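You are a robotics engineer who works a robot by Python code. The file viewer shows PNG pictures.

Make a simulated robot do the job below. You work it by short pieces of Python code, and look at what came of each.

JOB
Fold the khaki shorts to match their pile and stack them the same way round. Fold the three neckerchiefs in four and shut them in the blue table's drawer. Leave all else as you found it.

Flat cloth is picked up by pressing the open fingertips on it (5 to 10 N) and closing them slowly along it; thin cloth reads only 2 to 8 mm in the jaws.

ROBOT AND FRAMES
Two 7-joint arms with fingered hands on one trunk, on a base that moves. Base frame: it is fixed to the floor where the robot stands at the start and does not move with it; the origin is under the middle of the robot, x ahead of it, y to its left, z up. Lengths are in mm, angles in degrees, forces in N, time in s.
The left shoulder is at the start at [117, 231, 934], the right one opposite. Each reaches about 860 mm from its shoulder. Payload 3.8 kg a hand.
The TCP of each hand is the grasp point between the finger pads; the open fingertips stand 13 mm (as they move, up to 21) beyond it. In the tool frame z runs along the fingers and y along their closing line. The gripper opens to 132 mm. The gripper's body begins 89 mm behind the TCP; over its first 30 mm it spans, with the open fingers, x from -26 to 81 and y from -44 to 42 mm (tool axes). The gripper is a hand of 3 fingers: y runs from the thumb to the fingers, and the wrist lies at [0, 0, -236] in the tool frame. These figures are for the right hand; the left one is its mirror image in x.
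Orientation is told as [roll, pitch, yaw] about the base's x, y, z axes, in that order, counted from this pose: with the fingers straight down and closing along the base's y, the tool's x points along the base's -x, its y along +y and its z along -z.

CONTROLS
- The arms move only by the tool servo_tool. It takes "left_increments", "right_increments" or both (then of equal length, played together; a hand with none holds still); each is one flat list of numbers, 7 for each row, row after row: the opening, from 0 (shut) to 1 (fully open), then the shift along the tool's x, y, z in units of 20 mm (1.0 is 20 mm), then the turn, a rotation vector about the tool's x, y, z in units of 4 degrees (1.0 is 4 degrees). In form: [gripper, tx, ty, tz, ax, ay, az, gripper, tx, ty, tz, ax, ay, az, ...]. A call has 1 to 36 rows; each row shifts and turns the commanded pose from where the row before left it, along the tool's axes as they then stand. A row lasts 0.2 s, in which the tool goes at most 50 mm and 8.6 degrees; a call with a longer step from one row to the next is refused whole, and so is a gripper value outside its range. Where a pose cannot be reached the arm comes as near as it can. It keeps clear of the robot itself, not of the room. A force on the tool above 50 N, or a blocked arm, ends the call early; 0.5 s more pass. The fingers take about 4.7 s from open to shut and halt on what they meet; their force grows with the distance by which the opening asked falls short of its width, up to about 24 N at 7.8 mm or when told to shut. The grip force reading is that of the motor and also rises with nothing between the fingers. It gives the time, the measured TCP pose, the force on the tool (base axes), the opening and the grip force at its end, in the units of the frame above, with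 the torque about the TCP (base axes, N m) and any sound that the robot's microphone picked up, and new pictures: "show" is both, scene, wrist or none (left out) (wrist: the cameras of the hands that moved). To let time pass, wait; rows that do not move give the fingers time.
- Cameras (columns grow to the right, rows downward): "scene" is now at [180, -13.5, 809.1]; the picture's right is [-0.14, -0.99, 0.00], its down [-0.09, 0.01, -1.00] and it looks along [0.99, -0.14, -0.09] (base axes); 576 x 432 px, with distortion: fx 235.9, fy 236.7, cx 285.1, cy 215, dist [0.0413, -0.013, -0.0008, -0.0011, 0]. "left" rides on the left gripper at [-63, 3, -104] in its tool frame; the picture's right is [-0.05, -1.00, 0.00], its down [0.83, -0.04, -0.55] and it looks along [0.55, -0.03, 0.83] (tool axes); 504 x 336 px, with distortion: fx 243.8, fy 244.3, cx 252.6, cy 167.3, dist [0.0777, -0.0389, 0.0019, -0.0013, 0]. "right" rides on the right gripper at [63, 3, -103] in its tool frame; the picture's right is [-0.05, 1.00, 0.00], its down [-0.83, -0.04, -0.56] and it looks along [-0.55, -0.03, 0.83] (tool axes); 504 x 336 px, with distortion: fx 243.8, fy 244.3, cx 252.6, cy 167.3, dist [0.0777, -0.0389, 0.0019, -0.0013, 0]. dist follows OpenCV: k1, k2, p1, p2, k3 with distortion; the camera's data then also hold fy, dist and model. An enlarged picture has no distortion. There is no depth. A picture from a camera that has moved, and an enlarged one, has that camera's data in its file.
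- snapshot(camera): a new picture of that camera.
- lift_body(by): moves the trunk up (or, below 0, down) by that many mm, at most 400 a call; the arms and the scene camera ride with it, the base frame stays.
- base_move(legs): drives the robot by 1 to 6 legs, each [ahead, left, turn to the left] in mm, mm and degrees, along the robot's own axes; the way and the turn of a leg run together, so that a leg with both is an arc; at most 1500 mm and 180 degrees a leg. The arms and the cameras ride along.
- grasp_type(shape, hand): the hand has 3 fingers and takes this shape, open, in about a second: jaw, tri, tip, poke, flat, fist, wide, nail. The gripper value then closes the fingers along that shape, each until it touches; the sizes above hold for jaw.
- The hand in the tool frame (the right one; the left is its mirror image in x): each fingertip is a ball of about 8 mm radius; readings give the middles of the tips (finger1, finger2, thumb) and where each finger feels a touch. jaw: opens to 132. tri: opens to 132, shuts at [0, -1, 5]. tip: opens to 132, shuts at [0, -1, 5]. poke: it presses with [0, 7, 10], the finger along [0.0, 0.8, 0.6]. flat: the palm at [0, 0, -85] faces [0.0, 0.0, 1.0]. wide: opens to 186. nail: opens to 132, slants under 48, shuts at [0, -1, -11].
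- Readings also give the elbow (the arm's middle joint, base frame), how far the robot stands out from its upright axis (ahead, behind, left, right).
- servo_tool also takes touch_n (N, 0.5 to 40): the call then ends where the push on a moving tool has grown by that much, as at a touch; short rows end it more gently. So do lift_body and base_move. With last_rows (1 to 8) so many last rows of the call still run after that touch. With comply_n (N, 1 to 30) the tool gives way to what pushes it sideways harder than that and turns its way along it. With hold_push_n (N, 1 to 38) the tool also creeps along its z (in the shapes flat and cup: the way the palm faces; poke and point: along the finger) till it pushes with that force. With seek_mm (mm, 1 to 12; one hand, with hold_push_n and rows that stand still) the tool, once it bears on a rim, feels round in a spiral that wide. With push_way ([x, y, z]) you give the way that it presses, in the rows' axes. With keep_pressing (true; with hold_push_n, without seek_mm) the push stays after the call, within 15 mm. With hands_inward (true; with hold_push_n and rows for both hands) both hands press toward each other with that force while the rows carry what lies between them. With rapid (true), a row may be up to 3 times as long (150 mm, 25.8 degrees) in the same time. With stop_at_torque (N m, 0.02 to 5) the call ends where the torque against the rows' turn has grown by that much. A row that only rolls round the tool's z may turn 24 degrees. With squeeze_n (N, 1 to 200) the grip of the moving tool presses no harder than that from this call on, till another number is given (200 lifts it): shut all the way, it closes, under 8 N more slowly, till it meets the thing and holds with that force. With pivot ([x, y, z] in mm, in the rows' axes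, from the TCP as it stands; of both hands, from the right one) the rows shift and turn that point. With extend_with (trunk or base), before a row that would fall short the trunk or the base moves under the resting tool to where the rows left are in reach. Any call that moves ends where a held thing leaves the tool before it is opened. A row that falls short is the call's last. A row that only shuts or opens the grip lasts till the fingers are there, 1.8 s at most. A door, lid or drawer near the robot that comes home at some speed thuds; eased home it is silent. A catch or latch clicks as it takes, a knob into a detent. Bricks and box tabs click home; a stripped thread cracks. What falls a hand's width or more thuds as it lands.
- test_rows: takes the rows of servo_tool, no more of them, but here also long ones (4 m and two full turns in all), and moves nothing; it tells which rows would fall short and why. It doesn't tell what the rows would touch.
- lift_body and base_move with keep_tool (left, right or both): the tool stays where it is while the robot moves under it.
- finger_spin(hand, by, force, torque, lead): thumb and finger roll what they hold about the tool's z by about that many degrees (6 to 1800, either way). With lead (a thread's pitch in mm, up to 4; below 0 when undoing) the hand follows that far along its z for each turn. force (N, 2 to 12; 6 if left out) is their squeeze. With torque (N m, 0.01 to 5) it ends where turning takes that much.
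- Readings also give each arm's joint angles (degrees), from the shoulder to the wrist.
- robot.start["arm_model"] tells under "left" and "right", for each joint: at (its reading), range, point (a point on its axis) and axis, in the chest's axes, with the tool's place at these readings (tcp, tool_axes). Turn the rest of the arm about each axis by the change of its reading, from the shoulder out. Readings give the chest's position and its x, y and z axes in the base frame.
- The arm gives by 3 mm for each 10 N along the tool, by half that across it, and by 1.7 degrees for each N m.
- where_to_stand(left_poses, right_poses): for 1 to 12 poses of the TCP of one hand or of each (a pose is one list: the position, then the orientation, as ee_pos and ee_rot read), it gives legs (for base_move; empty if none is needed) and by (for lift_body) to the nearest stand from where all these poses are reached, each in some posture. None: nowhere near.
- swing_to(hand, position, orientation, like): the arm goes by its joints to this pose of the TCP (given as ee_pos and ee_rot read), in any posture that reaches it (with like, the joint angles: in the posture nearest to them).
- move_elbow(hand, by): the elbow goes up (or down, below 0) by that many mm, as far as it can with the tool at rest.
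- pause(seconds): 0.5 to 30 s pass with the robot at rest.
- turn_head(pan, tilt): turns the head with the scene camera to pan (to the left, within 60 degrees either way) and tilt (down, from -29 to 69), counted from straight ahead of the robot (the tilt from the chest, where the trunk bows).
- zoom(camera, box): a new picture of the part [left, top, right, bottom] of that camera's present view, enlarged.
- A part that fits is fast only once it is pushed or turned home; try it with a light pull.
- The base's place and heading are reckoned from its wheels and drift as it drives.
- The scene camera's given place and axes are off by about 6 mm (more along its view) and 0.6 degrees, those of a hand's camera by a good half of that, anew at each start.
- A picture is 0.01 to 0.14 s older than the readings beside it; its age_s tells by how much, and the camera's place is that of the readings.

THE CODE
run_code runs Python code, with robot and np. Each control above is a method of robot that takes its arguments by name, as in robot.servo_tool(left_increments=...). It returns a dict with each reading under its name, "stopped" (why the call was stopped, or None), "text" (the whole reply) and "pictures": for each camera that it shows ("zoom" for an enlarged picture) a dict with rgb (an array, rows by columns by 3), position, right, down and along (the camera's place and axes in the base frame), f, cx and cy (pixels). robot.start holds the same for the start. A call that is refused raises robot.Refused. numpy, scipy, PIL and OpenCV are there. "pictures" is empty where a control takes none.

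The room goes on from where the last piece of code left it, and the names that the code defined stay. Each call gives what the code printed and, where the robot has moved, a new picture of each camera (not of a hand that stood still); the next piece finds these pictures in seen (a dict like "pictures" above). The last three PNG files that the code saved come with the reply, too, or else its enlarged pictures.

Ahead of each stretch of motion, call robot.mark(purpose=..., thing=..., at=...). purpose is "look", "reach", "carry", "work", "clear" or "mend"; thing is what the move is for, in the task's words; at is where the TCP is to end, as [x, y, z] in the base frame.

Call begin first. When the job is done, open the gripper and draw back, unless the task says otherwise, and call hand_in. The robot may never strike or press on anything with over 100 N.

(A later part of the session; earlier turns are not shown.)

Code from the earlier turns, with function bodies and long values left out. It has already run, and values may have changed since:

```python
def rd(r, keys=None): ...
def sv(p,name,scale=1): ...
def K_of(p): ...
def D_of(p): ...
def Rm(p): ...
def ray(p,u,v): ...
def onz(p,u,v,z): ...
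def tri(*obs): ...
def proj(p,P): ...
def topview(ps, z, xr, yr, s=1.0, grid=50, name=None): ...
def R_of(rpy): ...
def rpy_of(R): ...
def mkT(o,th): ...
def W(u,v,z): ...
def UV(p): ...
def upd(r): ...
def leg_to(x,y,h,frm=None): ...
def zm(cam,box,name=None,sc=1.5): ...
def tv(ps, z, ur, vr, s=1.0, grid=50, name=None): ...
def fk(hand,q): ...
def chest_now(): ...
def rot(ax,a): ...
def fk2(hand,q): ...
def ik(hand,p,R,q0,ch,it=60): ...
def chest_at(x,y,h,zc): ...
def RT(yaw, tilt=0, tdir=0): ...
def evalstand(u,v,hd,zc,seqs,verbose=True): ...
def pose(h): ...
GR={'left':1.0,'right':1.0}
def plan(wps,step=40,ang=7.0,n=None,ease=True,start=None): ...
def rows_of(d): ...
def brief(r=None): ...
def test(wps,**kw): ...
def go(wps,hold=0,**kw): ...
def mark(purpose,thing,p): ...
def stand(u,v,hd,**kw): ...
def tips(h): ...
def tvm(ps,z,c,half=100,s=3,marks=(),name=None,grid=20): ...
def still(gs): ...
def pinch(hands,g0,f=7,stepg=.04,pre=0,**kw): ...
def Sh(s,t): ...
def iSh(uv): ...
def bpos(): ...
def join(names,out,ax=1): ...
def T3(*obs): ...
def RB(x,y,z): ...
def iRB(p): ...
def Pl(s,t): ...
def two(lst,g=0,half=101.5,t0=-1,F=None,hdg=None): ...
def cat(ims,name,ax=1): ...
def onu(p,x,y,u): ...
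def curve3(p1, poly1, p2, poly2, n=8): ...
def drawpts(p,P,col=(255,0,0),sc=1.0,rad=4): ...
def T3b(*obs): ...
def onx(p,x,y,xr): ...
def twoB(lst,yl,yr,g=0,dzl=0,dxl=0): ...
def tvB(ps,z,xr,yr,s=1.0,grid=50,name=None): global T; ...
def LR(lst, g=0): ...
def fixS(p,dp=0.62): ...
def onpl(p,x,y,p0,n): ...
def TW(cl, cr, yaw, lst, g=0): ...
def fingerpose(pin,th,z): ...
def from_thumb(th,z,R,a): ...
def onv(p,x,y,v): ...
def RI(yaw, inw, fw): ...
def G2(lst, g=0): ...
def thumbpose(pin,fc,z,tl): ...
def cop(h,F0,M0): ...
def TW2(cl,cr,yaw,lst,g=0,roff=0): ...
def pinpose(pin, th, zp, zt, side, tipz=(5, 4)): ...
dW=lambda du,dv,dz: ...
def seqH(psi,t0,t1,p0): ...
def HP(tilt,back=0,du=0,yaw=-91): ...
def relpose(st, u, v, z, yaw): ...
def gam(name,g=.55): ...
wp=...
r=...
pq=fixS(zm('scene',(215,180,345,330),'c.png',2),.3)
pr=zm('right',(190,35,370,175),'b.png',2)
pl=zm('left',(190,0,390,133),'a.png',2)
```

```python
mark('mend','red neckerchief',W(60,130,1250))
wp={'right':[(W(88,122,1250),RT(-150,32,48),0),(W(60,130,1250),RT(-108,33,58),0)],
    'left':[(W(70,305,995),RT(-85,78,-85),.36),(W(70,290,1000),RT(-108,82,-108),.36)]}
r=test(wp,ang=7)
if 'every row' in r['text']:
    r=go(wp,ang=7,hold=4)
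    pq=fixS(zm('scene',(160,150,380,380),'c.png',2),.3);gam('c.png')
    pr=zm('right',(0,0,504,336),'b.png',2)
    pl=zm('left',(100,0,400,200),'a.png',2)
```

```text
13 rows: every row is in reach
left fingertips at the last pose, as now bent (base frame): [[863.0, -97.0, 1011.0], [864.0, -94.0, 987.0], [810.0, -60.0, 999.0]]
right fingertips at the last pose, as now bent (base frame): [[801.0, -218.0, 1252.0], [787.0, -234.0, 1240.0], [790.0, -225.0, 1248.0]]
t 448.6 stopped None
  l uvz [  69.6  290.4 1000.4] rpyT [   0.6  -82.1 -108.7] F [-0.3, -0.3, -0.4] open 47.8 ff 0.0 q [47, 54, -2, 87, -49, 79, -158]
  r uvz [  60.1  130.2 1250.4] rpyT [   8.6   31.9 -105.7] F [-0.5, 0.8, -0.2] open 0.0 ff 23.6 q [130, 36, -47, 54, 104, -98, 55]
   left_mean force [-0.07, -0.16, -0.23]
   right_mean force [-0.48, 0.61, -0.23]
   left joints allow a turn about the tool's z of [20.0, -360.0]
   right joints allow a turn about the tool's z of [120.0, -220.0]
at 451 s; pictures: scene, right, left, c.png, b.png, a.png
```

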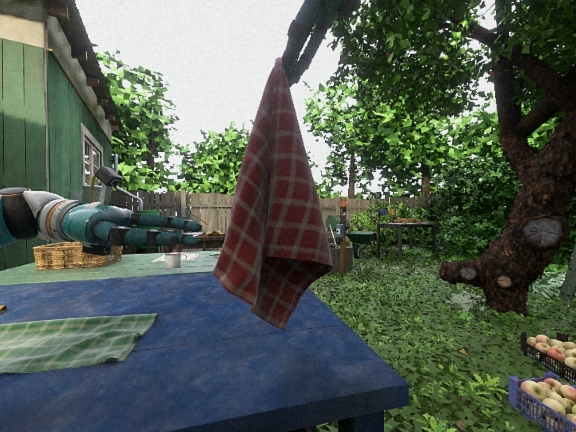

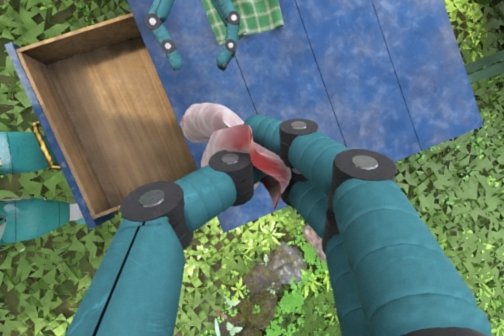

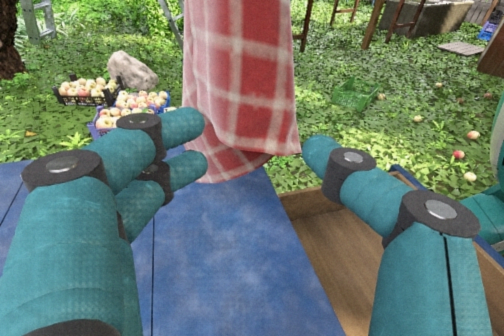

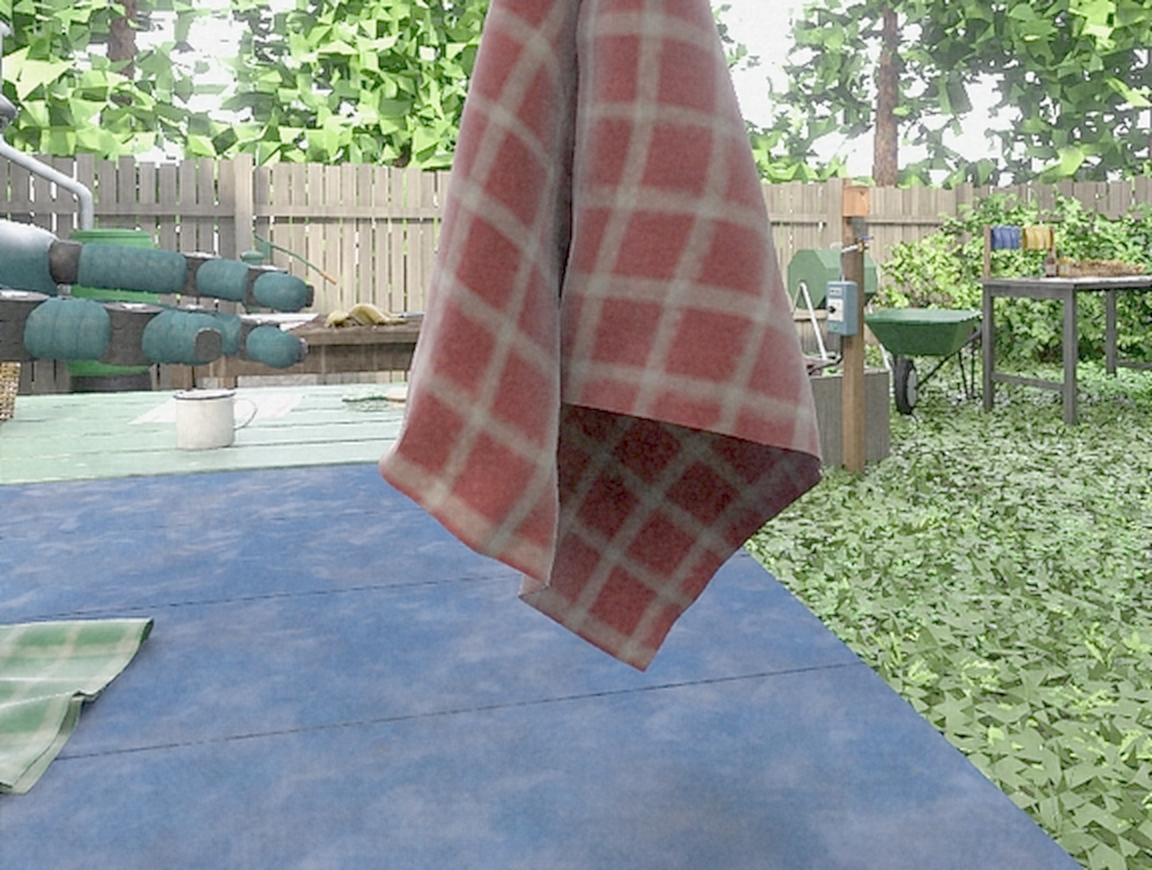

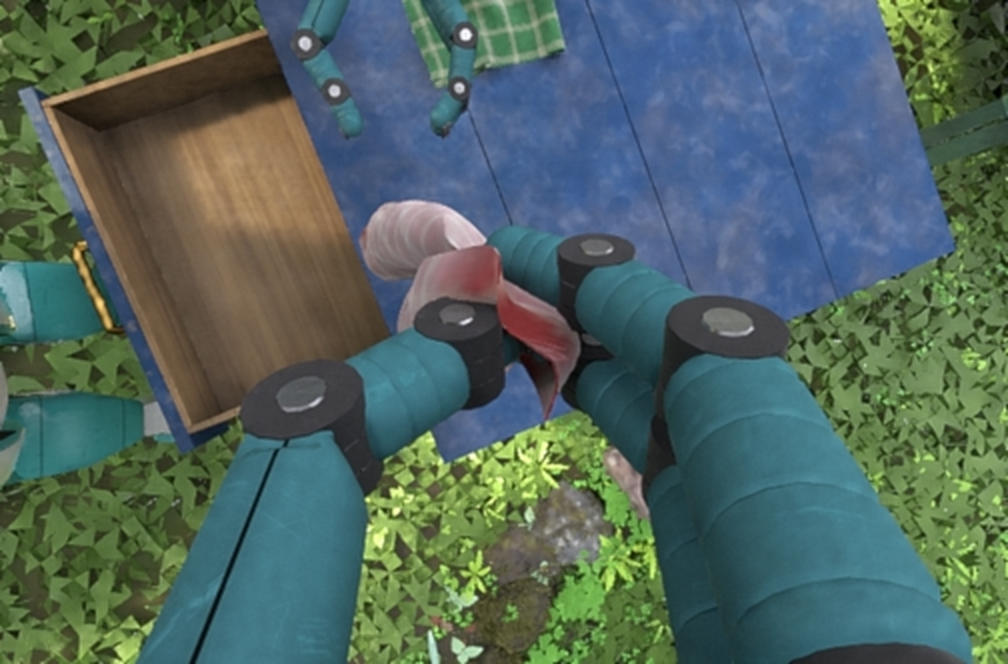

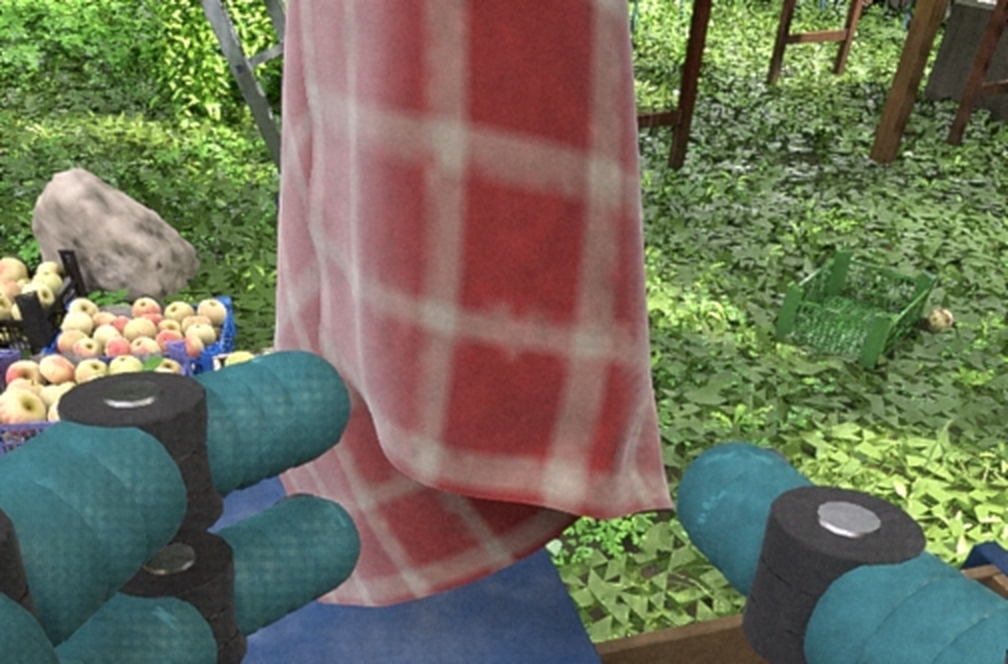

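```python
for l_ in[(425,476),(490,495),(560,507)]: print(l_,T3((pq,383/2,474/2),(pl,l_[0]/2,l_[1]/2)))
print('x',T3((pq,432/2,497/2),(pl,562/2,482/2)),T3((pq,478/2,412/2),(pl,590/2,342/2)),T3((pq,510/2,328/2),(pl,607/2,185/2)))
print('near fold',T3((pq,548/2,586/2),(pl,668/2,512/2)),'tip',T3((pq,645/2,670/2),(pl,575/2,522/2)))
tv(pr,945,(-60,160),(90,330),s=3,name='a.png',grid=20)
```

```text
(425, 476) (array([ 65.1, 218.7, 947.1]), [8.3, 8.3])
(490, 495) (array([ 50.6, 221.7, 946.4]), [3.4, 3.4])
(560, 507) (array([ 34.2, 224.6, 946.9]), [1.0, 1.0])
x (array([ 26.4, 207.6, 940.3]), [0.2, 0.2]) (array([ 15.4, 192.2, 972.3]), [1.4, 1.4]) (array([  10.3,  180.9, 1004.8]), [5.4, 5.4])
near fold (array([-19.7, 182.9, 914.7]), [11.2, 11.2]) tip (array([ -5.2, 145.6, 880. ]), [8.5, 8.5])
at 451 s; pictures: a.png
```

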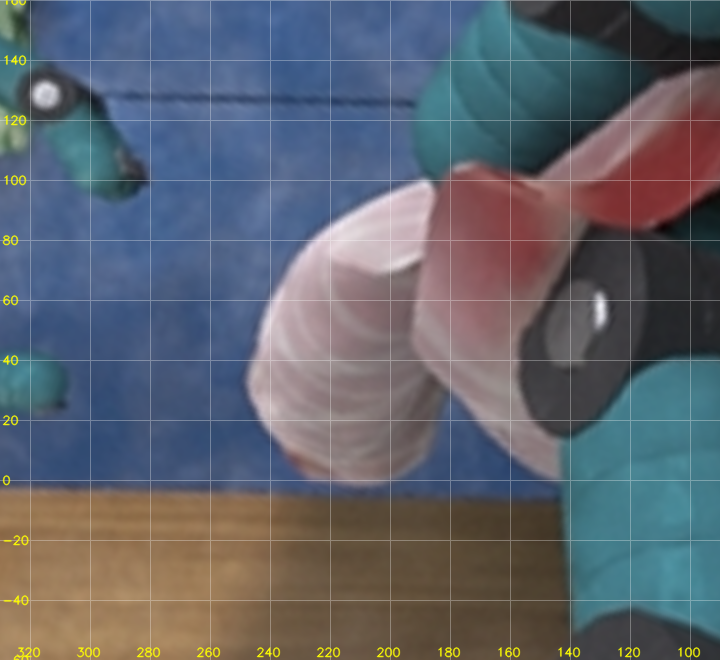

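```python
tg=W(47,200,970);Rg=RT(-105,84,-105)
mark('mend','red neckerchief',tg)
r=go({'left':[(tg-Rg[:,2]*62,Rg,.66),(tg,Rg,.66)]},n=8)
pl=zm('left',(60,0,440,253),'a.png',1.5)
r=upd(robot.servo_tool(left_increments=still([0,0,0,0,0])));GR['left']=0;brief(r)
if r['left_finger_force']<15: r=upd(robot.servo_tool(left_increments=still([0,0,0])));brief(r)
pl=zm('left',(60,0,440,253),'b.png',1.5)
pq=fixS(zm('scene',(160,150,380,380),'c.png',1.5),.3);gam('c.png')
```

```text
t 453.6 stopped None
  l uvz [ 46.8 199.7 969.6] rpyT [   0.3  -83.9 -105.1] F [-0.3, 0.0, -0.2] open 86.7 ff 0.0 q [47, 45, -9, 94, -58, 65, -155]
  r uvz [  60.3  130.1 1250.3] rpyT [   8.6   31.9 -105.7] F [0.2, 0.9, 0.7] open 0.0 ff 24.0 q [130, 36, -47, 54, 104, -98, 55]
   left joints allow a turn about the tool's z of [20.0, -360.0]
t 459.1 stopped None
  l uvz [ 47.4 199.5 970. ] rpyT [ 1.000e-01 -8.390e+01 -1.049e+02] F [-0.3, -0.2, 0.3] open 0.0 ff 24.2 q [47, 45, -9, 94, -58, 65, -155]
  r uvz [  60.2  130.1 1250.3] rpyT [   8.5   31.9 -105.7] F [-0.3, 0.8, -0.5] open 0.0 ff 24.2 q [130, 36, -47, 54, 104, -98, 55]
   left_mean force [-0.22, -0.09, 0.04]
   right_mean force [-0.34, 0.83, -0.24]
   left joints allow a turn about the tool's z of [20.0, -360.0]
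at 459 s; pictures: scene, left, a.png, b.png, c.png
```

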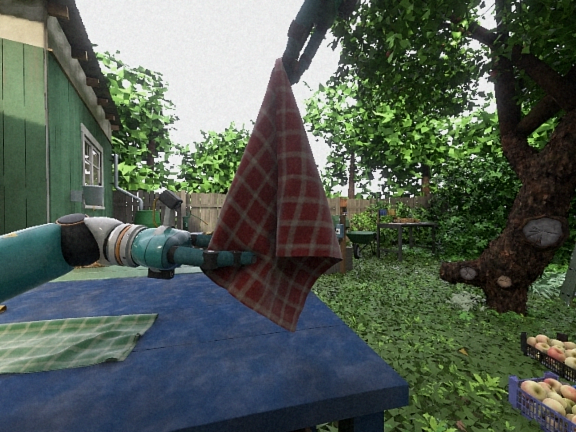

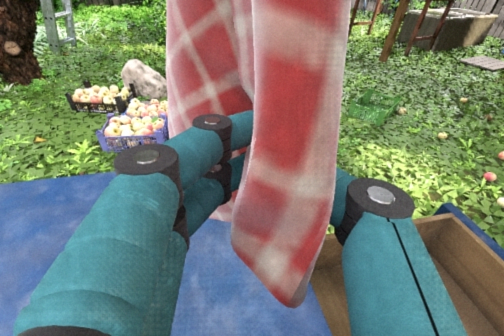

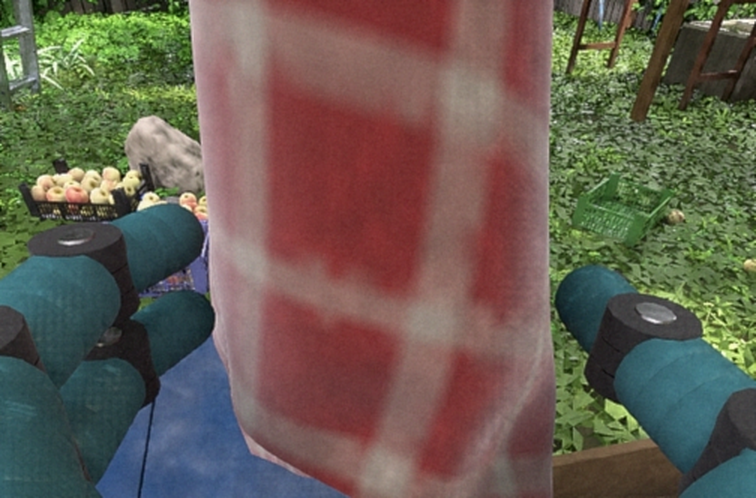

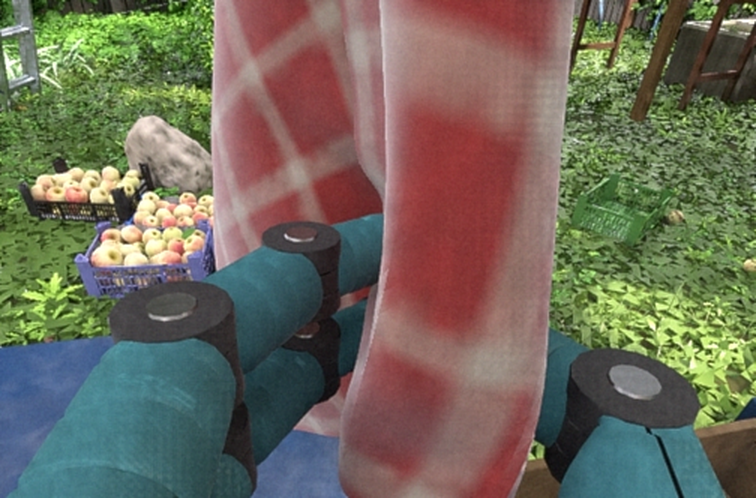

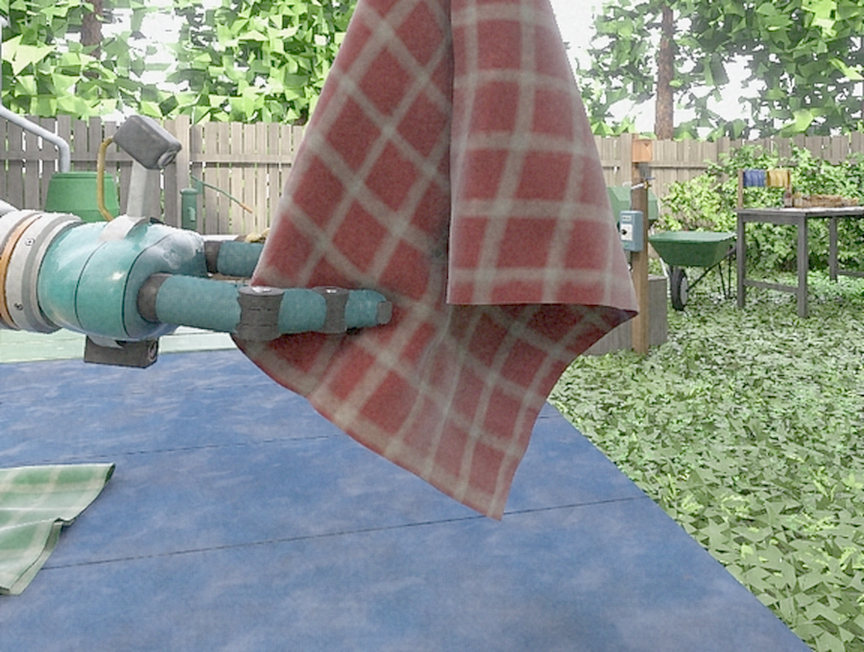

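```python
pr=zm('right',(150,70,310,200),'b.png',2)
pq=fixS(zm('scene',(225,200,355,300),'c.png',2),.3);gam('c.png')
pl=zm('left',(200,0,504,300),'a.png',1.5)
```

```text
at 459 s; pictures: b.png, c.png, a.png
```

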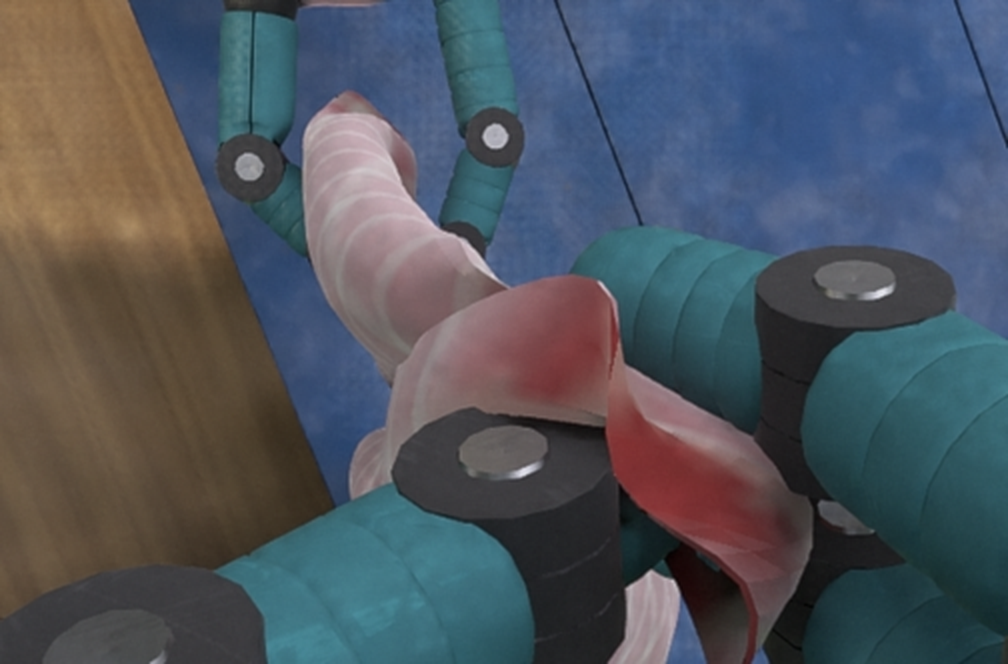

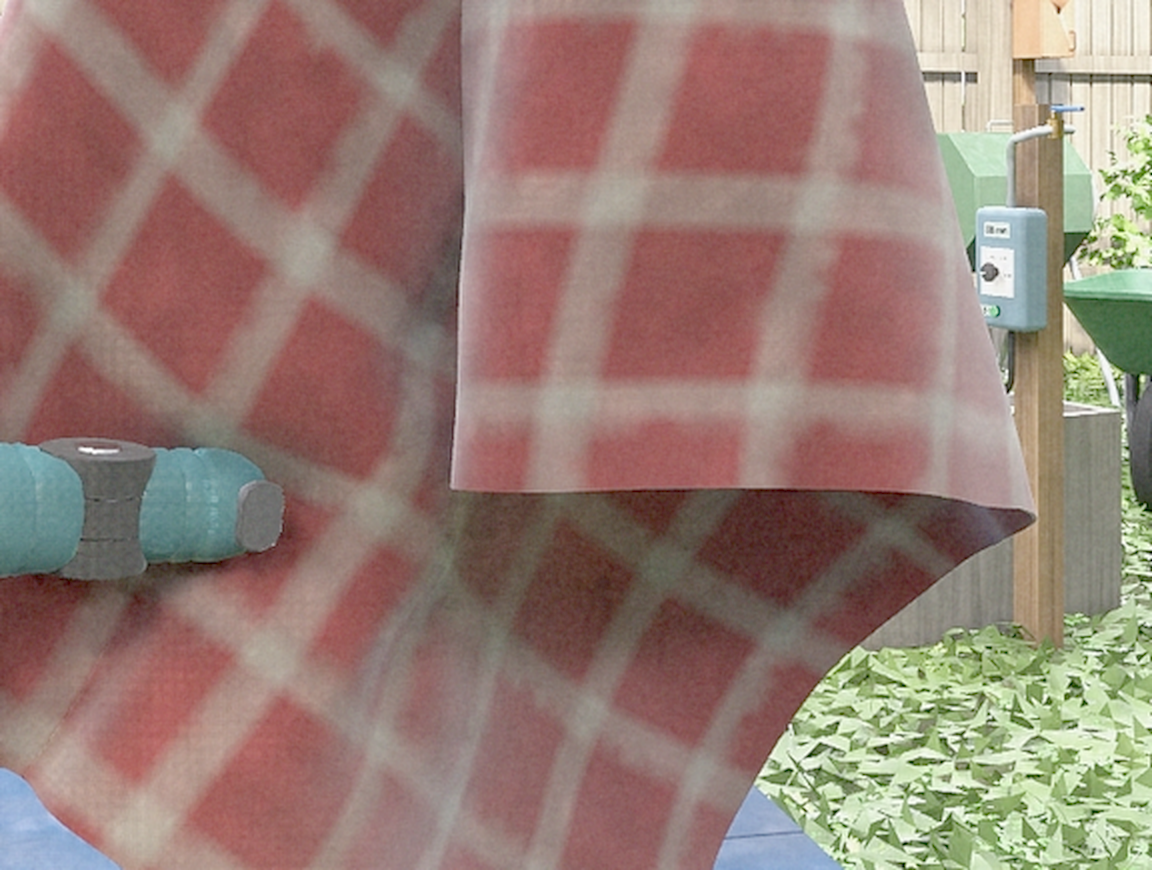

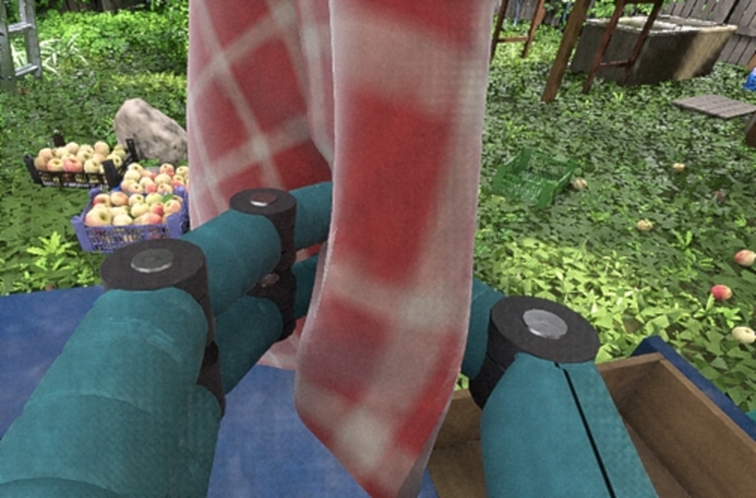

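```python
mark('mend','red neckerchief',W(50,35,1160))
wp={'right':[(W(55,95,1235),RT(-100,33,45),0),(W(50,55,1195),RT(-92,35,30),0),(W(50,35,1165),RT(-85,35,20),0)],
    'left':[(W(48,250,1020),RT(-102,60,-98),0),(W(50,295,1090),RT(-98,35,-80),0),(W(50,308,1160),RT(-95,22,-40),0)]}
r=test(wp,ang=8)
if 'every row' in r['text']:
    d=plan(wp,ang=8);print([round(np.linalg.norm(a[0]-b[0])) for a,b in zip(d['left'],d['right'])])
    r=go(wp,ang=8,hold=3)
    pq=fixS(zm('scene',(100,70,420,340),'c.png',2),.3);gam('c.png')
    pr=zm('right',(0,0,504,336),'b.png',1.5)
    pl=zm('left',(0,0,504,336),'a.png',1.5)
```

```text
11 rows: every row is in reach
left fingertips at the last pose, as now bent (base frame): [[823.0, -64.0, 1157.0], [832.0, -43.0, 1151.0], [819.0, -50.0, 1153.0]]
right fingertips at the last pose, as now bent (base frame): [[761.0, -304.0, 1164.0], [762.0, -328.0, 1160.0], [758.0, -316.0, 1166.0]]
[289, 285, 277, 270, 264, 261, 260, 261, 263, 266, 270, 273]
t 462.2 stopped None
  l uvz [  50.5  308.8 1160. ] rpyT [ 18.3 -12.3 -96.8] F [-0.7, 0.0, -0.5] open 0.0 ff 25.2 q [110, 74, -40, 107, -81, 107, -103]
  r uvz [  49.8   35.1 1164.8] rpyT [ 34.    8.5 -82.5] F [1.4, 0.7, 0.2] open 0.0 ff 23.8 q [116, 55, -50, 91, 89, -87, 39]
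   left_mean force [-0.37, -0.21, -0.36]
   right_mean force [0.83, 0.71, -0.25]
   left joints allow a turn about the tool's z of [70.0, -270.0]
   right joints allow a turn about the tool's z of [130.0, -210.0]
at 465 s; pictures: scene, right, left, c.png, b.png, a.png
```

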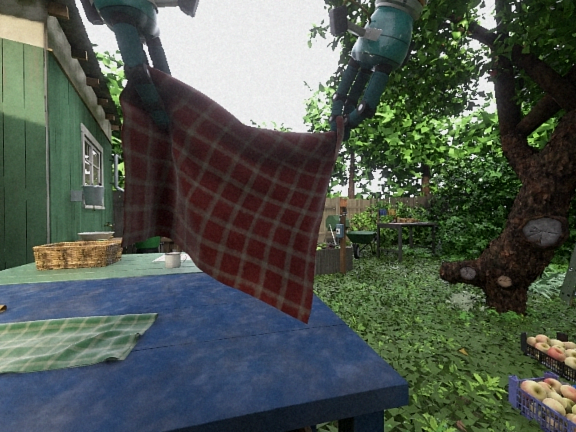

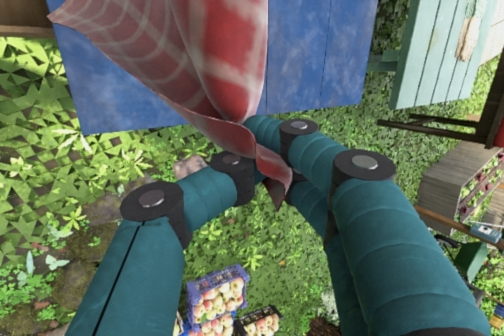

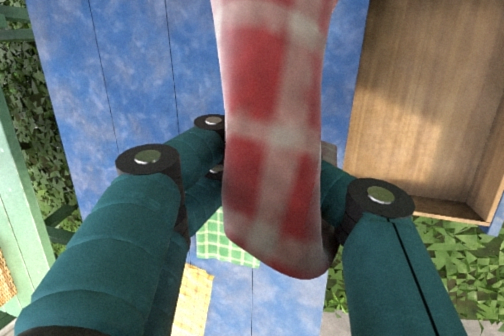

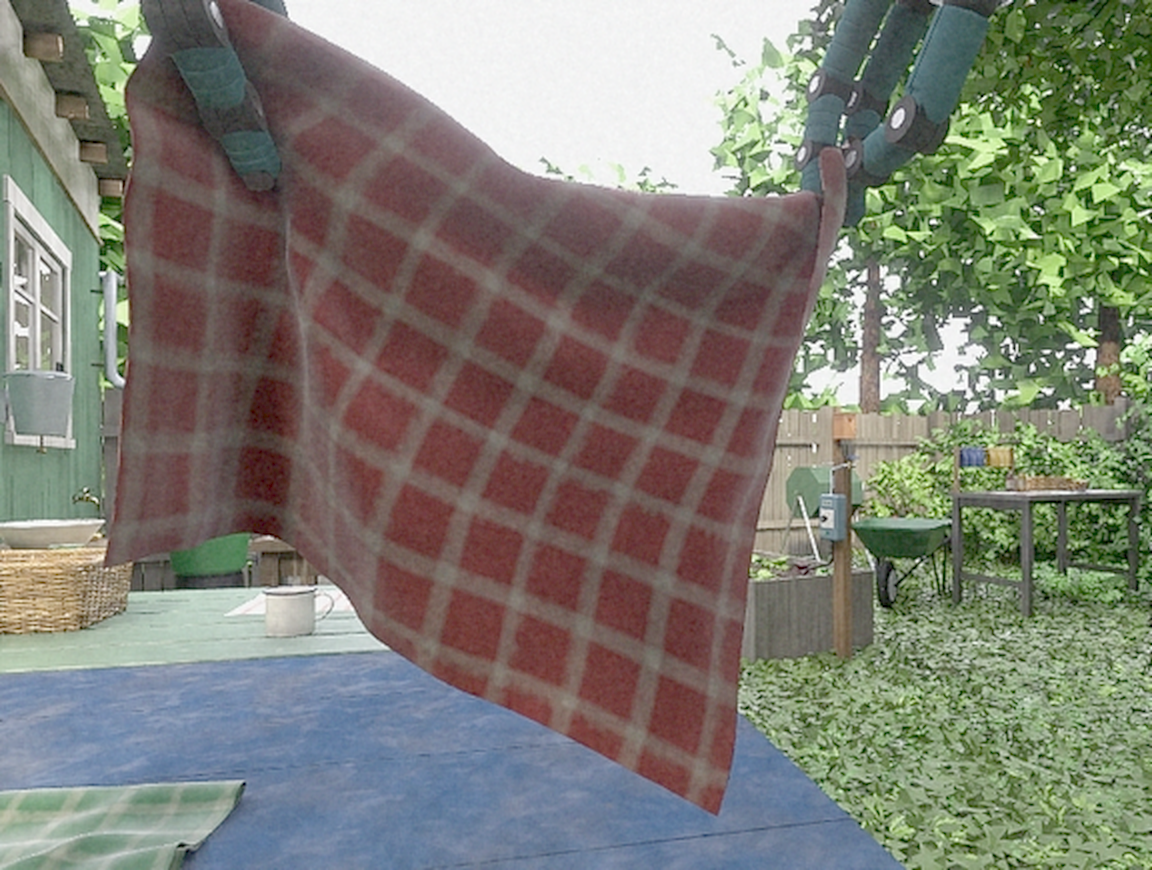

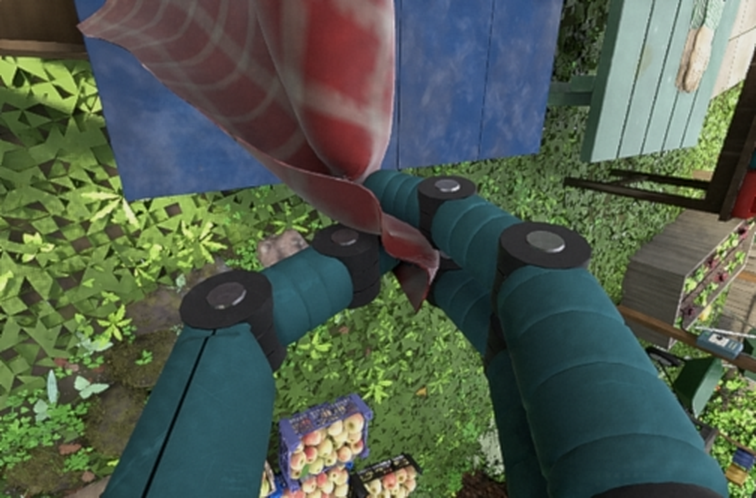

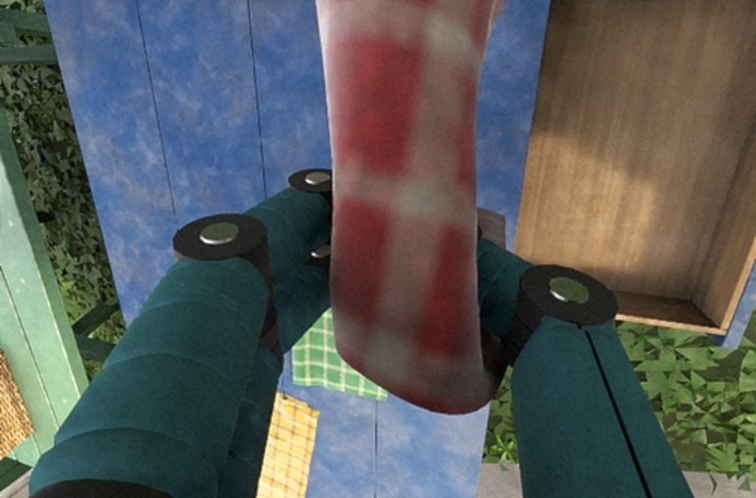

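```python
mark('mend','red neckerchief',W(200,30,945))
sq=[(62,1120),(110,1060),(165,995),(200,945)]
wp={'right':[(W(u,32,z),RT(-85,38,15),0) for u,z in sq],
    'left':[(W(u,303,z-5),RT(-95,24,-35),0) for u,z in sq]}
r=test(wp,step=30)
if 'every row' in r['text']:
    r=go(wp,step=30,hold=1)
    r=upd(robot.turn_head(pan=5,tilt=22))
    pq=fixS(zm('scene',(100,70,420,310),'c.png',2),.5)
    pr=zm('right',(0,0,504,336),'b.png',1.5)
    tv(pq,805,(-40,220),(0,400),s=2.5,name='a.png',grid=20)
```

```text
10 rows: every row is in reach
left fingertips at the last pose, as now bent (base frame): [[966.0, -109.0, 936.0], [974.0, -87.0, 932.0], [962.0, -95.0, 933.0]]
right fingertips at the last pose, as now bent (base frame): [[908.0, -346.0, 944.0], [907.0, -370.0, 942.0], [903.0, -358.0, 948.0]]
t 467.5 stopped None
  l uvz [198.9 301.3 939. ] rpyT [ 21.  -12.  -97.3] F [-0.8, -0.1, -0.6] open 0.0 ff 24.3 q [88, 68, -53, 93, -103, 77, -121]
  r uvz [200.5  31.9 945.5] rpyT [ 37.9   6.3 -83. ] F [1.1, 0.8, 0.5] open 0.0 ff 23.9 q [101, 36, -60, 65, 70, -60, 26]
   left joints allow a turn about the tool's z of [50.0, -320.0]
   right joints allow a turn about the tool's z of [200.0, -200.0]
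at 469 s; pictures: scene, right, left, c.png, b.png, a.png
```

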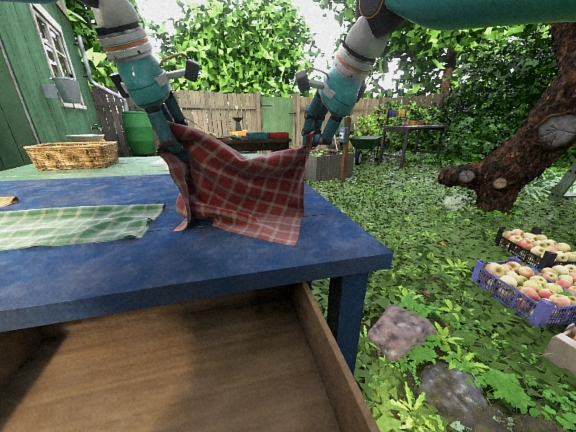

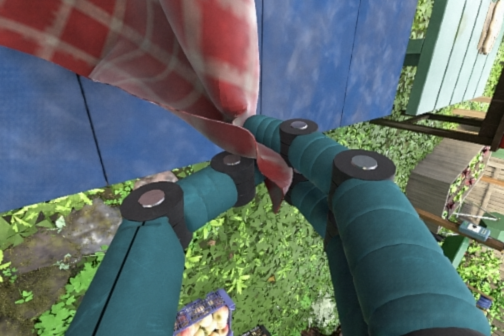

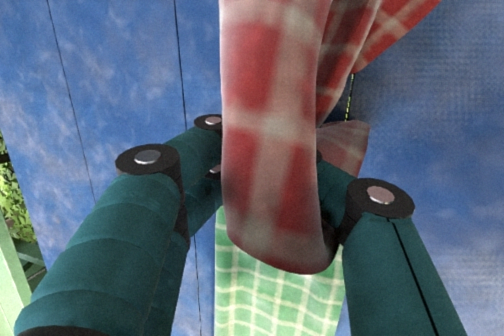

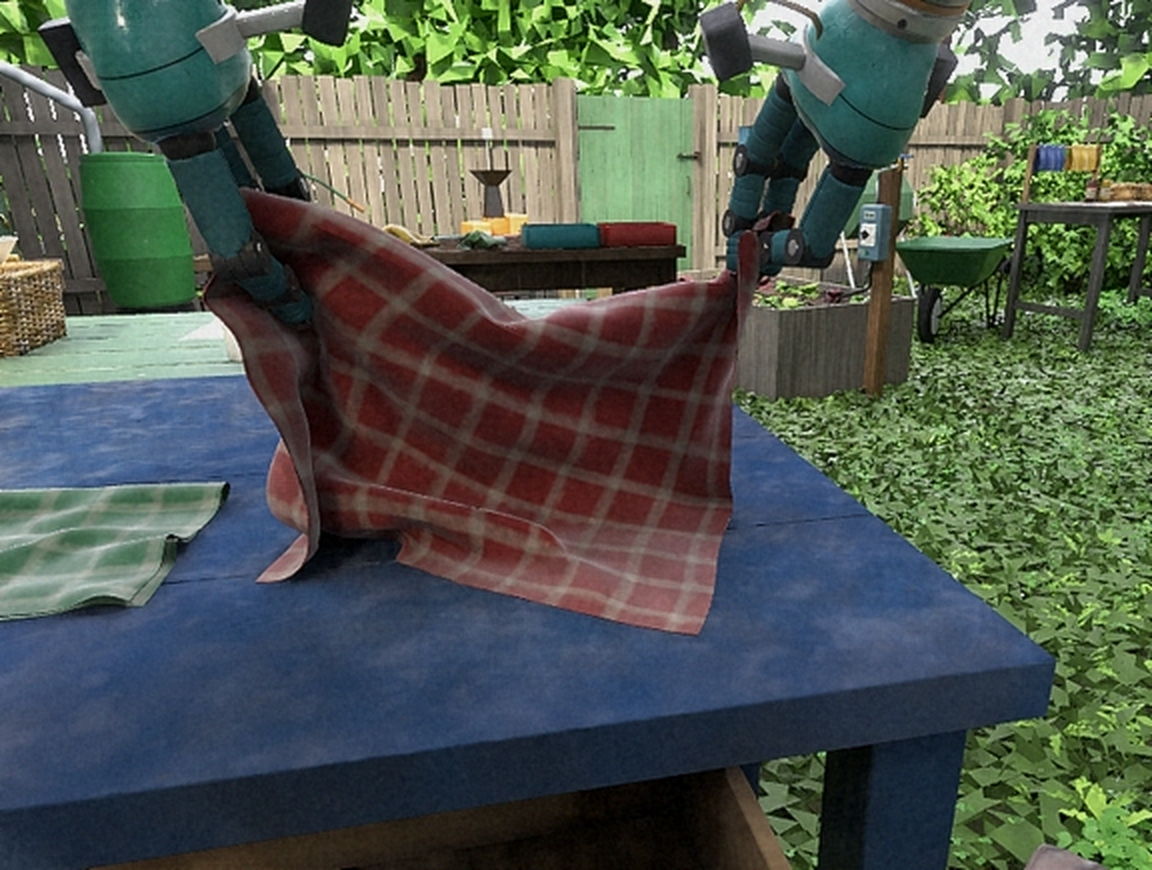

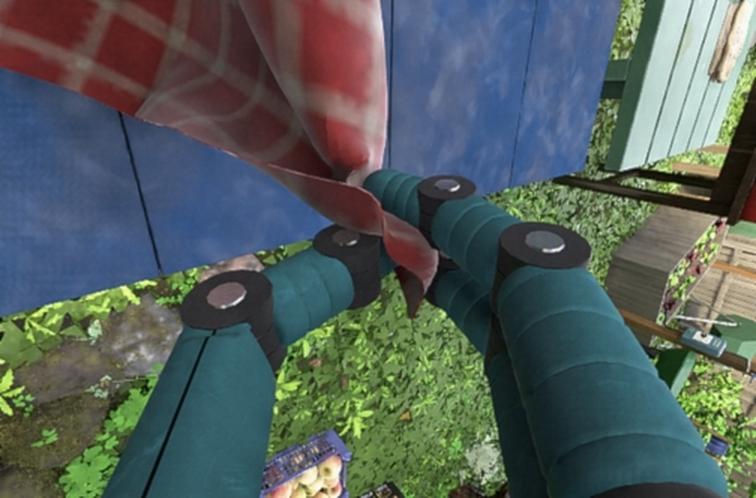

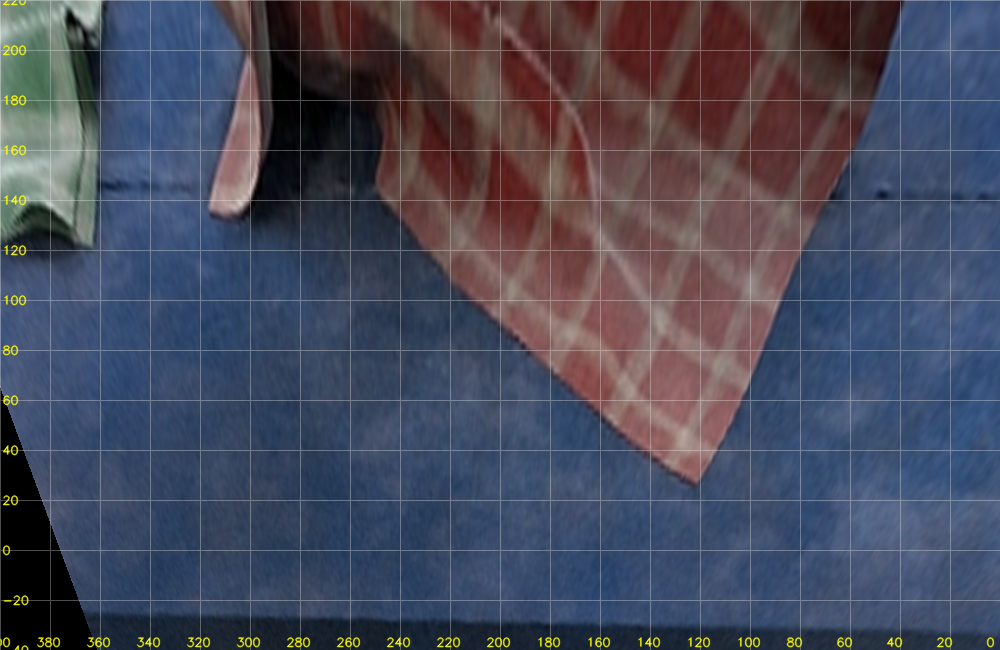

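```python
mark('mend','red neckerchief',W(65,135,816))
r=go({'left':[(W(232,280,868),RT(-95,24,-20),0)],'right':[(W(212,25,905),RT(-80,40,30),0)]},n=5)
r=upd(robot.servo_tool(left_increments=still([.3])));GR['left']=.3
pL,RL=pose('left')
wp={'left':[(pL-RL[:,2]*70,RL,.3),(W(150,250,965),RT(-55,10,-20),.25),(W(75,165,930),RT(-5),.25),(W(66,138,880),RT(11),.25)]}
r=test(wp,ang=8.3)
if 'every row' in r['text']:
    r=go(wp,ang=8.3,hold=1)
    pq=fixS(zm('scene',(100,70,420,310),'c.png',2),.5)
    pl=zm('left',(0,0,504,336),'b.png',1.5)
    tv(pl,804,(-30,170),(30,250),s=4,name='a.png',grid=20)
```

```text
t 470.9 stopped None
  l uvz [233.2 280.2 868.1] rpyT [ 23.4  -6.1 -96.1] F [-0.2, -0.2, -0.6] open 0.0 ff 24.2 q [87, 58, -59, 83, -114, 74, -120]
  r uvz [211.8  25.6 904.5] rpyT [ 38.3  12.5 -75.5] F [0.3, 1.2, 0.2] open 0.0 ff 24.2 q [96, 32, -55, 52, 82, -56, 4]
   left joints allow a turn about the tool's z of [50.0, -320.0]
   right joints allow a turn about the tool's z of [170.0, -170.0]
16 rows: every row is in reach
left fingertips at the last pose, as now bent (base frame): [[811.0, -192.0, 875.0], [787.0, -191.0, 875.0], [795.0, -248.0, 876.0]]
t 476.3 stopped None
  l uvz [ 65.3 139.2 880.4] rpyT [ 0.3  0.2 10.6] F [-0.1, -0.2, -0.5] open 33.9 ff 0.0 q [98, 36, -61, 76, -100, 98, 0]
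  r uvz [211.7  25.4 905. ] rpyT [ 38.2  12.4 -75.5] F [0.4, 0.7, 0.7] open 0.0 ff 24.2 q [96, 32, -55, 52, 82, -56, 4]
   left joints allow a turn about the tool's z of [170.0, -180.0]
at 478 s; pictures: scene, right, left, c.png, b.png, a.png
```

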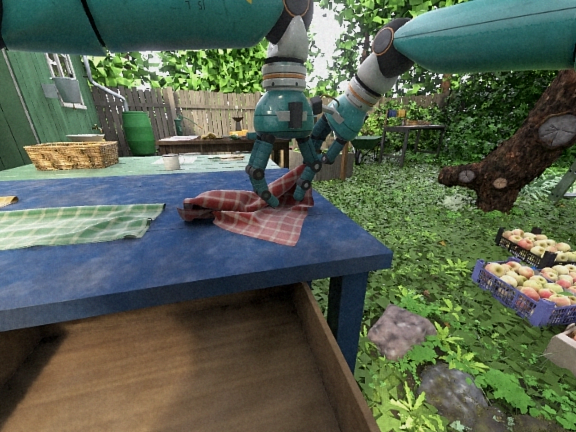

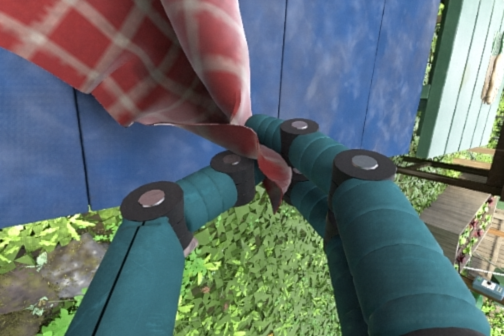

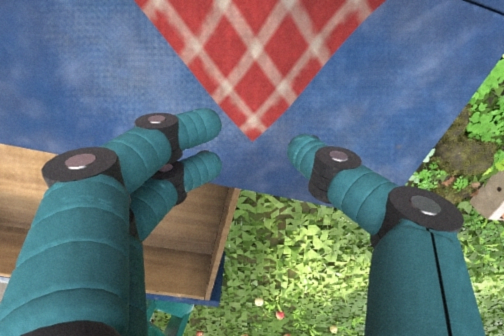

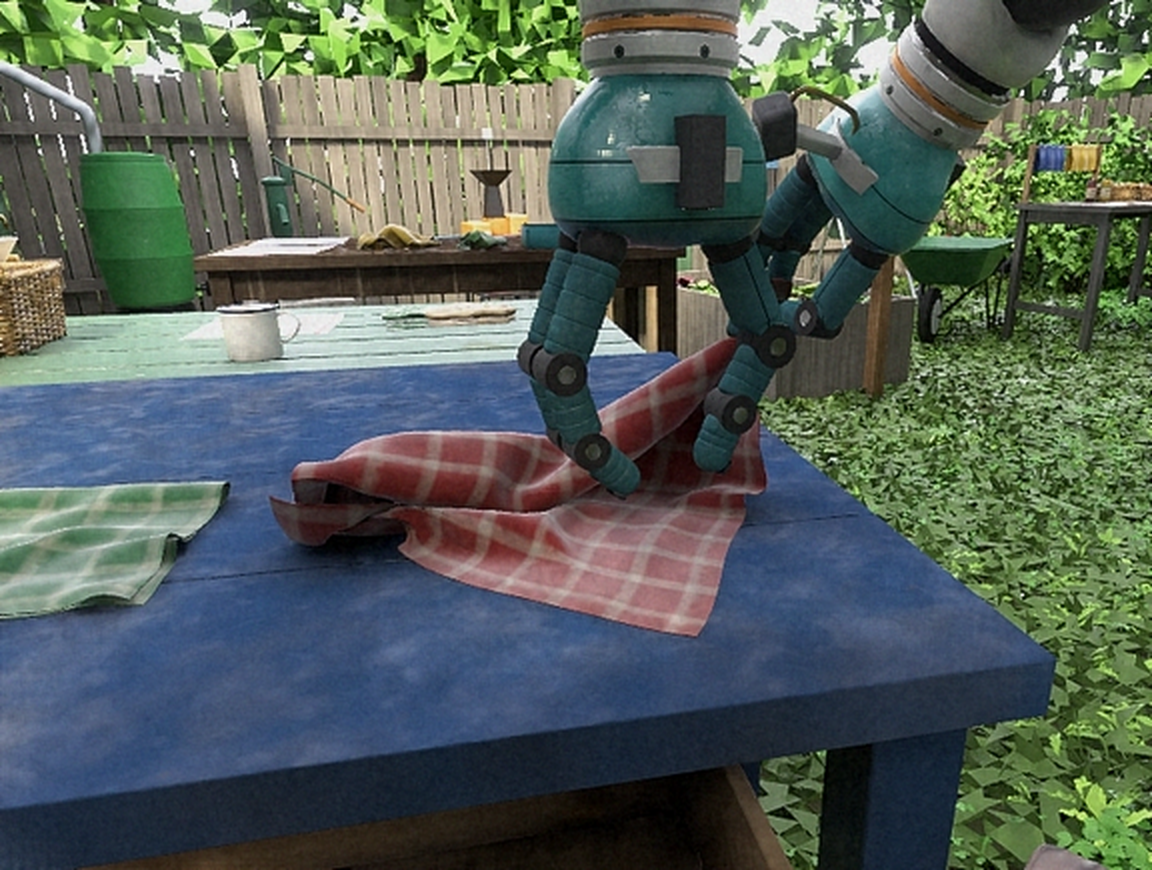

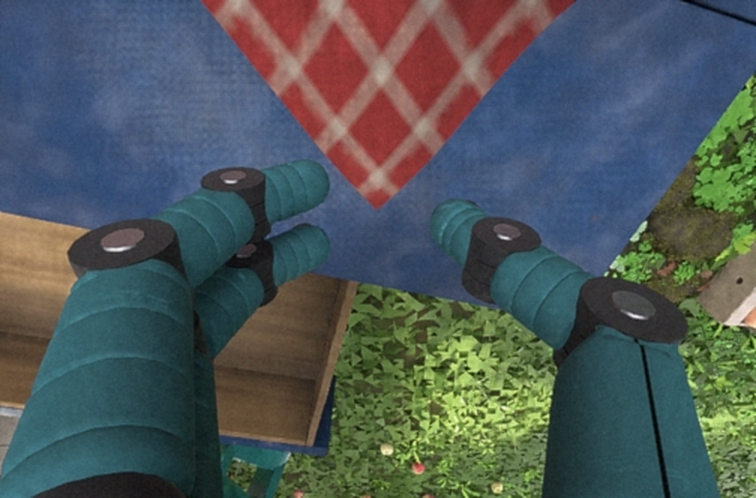

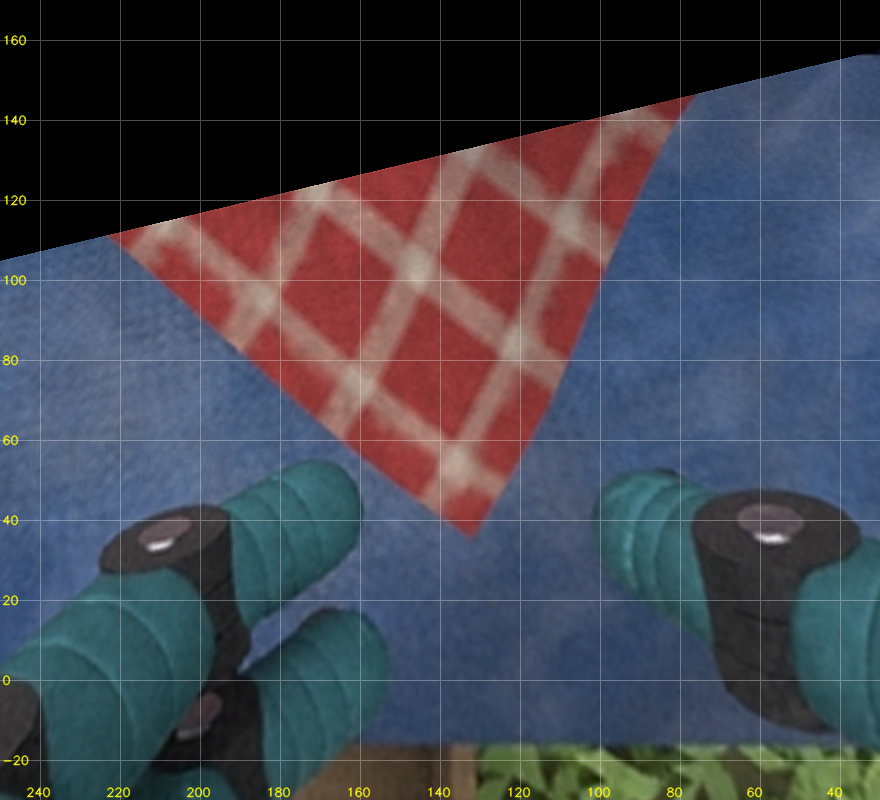

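```python
g0=.23
r=go({'left':[(W(81,142,820.5),RT(13),g0)]},n=4)
r=upd(robot.servo_tool(left_increments=still([g0]*4),hold_push_n=7));brief(r)
r=pinch(['left'],g0)
pL,RL=pose('left')
r=go({'left':[(pL+dW(0,12,35),RL,0)]},n=3)
pl=zm('left',(60,20,440,273),'a.png',1.5)
pq=fixS(zm('scene',(150,120,380,280),'c.png',1.5),.5)
```

```text
t 482.2 stopped None
  l uvz [ 81.6 141.7 820.1] rpyT [-0.2  0.  13.1] F [-0.4, -0.2, -0.5] open 29.3 ff 0.1 q [94, 34, -63, 71, -104, 91, -1]
  r uvz [211.9  25.7 905. ] rpyT [ 38.3  12.5 -75.5] F [0.3, 1.0, 0.4] open 0.0 ff 24.1 q [96, 32, -55, 52, 82, -56, 4]
   left joints allow a turn about the tool's z of [170.0, -190.0]
t 483.4 stopped None
  l uvz [ 81.7 141.8 816.9] rpyT [-0.2 -0.1 13.1] F [-0.3, 1.1, 8.4] open 30.7 ff 0.0 q [94, 34, -63, 71, -104, 91, -1]
  r uvz [211.2  25.8 904.7] rpyT [ 38.3  12.5 -75.5] F [0.8, 0.9, 0.0] open 0.0 ff 24.6 q [96, 32, -55, 52, 82, -56, 4]
   left_mean force [-0.24, 0.47, 4.45]
   right_mean force [0.44, 0.82, 0.0]
   left joints allow a turn about the tool's z of [170.0, -180.0]
t 486.4 stopped None
  l uvz [ 81.3 140.7 814. ] rpyT [-0.4 -0.3 13.1] F [-0.3, 1.2, 7.7] open 4.5 ff 23.4 q [94, 34, -64, 71, -104, 90, -1]
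  r uvz [211.2  25.7 905.2] rpyT [ 38.3  12.5 -75.5] F [1.1, 0.6, 0.0] open 0.0 ff 24.0 q [96, 32, -55, 52, 82, -56, 4]
   left_mean force [-0.18, 0.95, 6.73]
   right_mean force [0.56, 0.88, 0.08]
   left joints allow a turn about the tool's z of [170.0, -180.0]
t 487.5 stopped None
  l uvz [ 81.2 153.7 845.8] rpyT [-0.3 -0.1 13.1] F [-0.7, 0.0, -0.7] open 2.2 ff 24.0 q [95, 37, -62, 75, -102, 94, 0]
  r uvz [211.9  25.4 905.5] rpyT [ 38.3  12.5 -75.5] F [0.4, 0.8, 0.6] open 0.0 ff 23.8 q [96, 32, -55, 52, 82, -56, 4]
   left joints allow a turn about the tool's z of [170.0, -180.0]
at 488 s; pictures: scene, left, a.png, c.png
```

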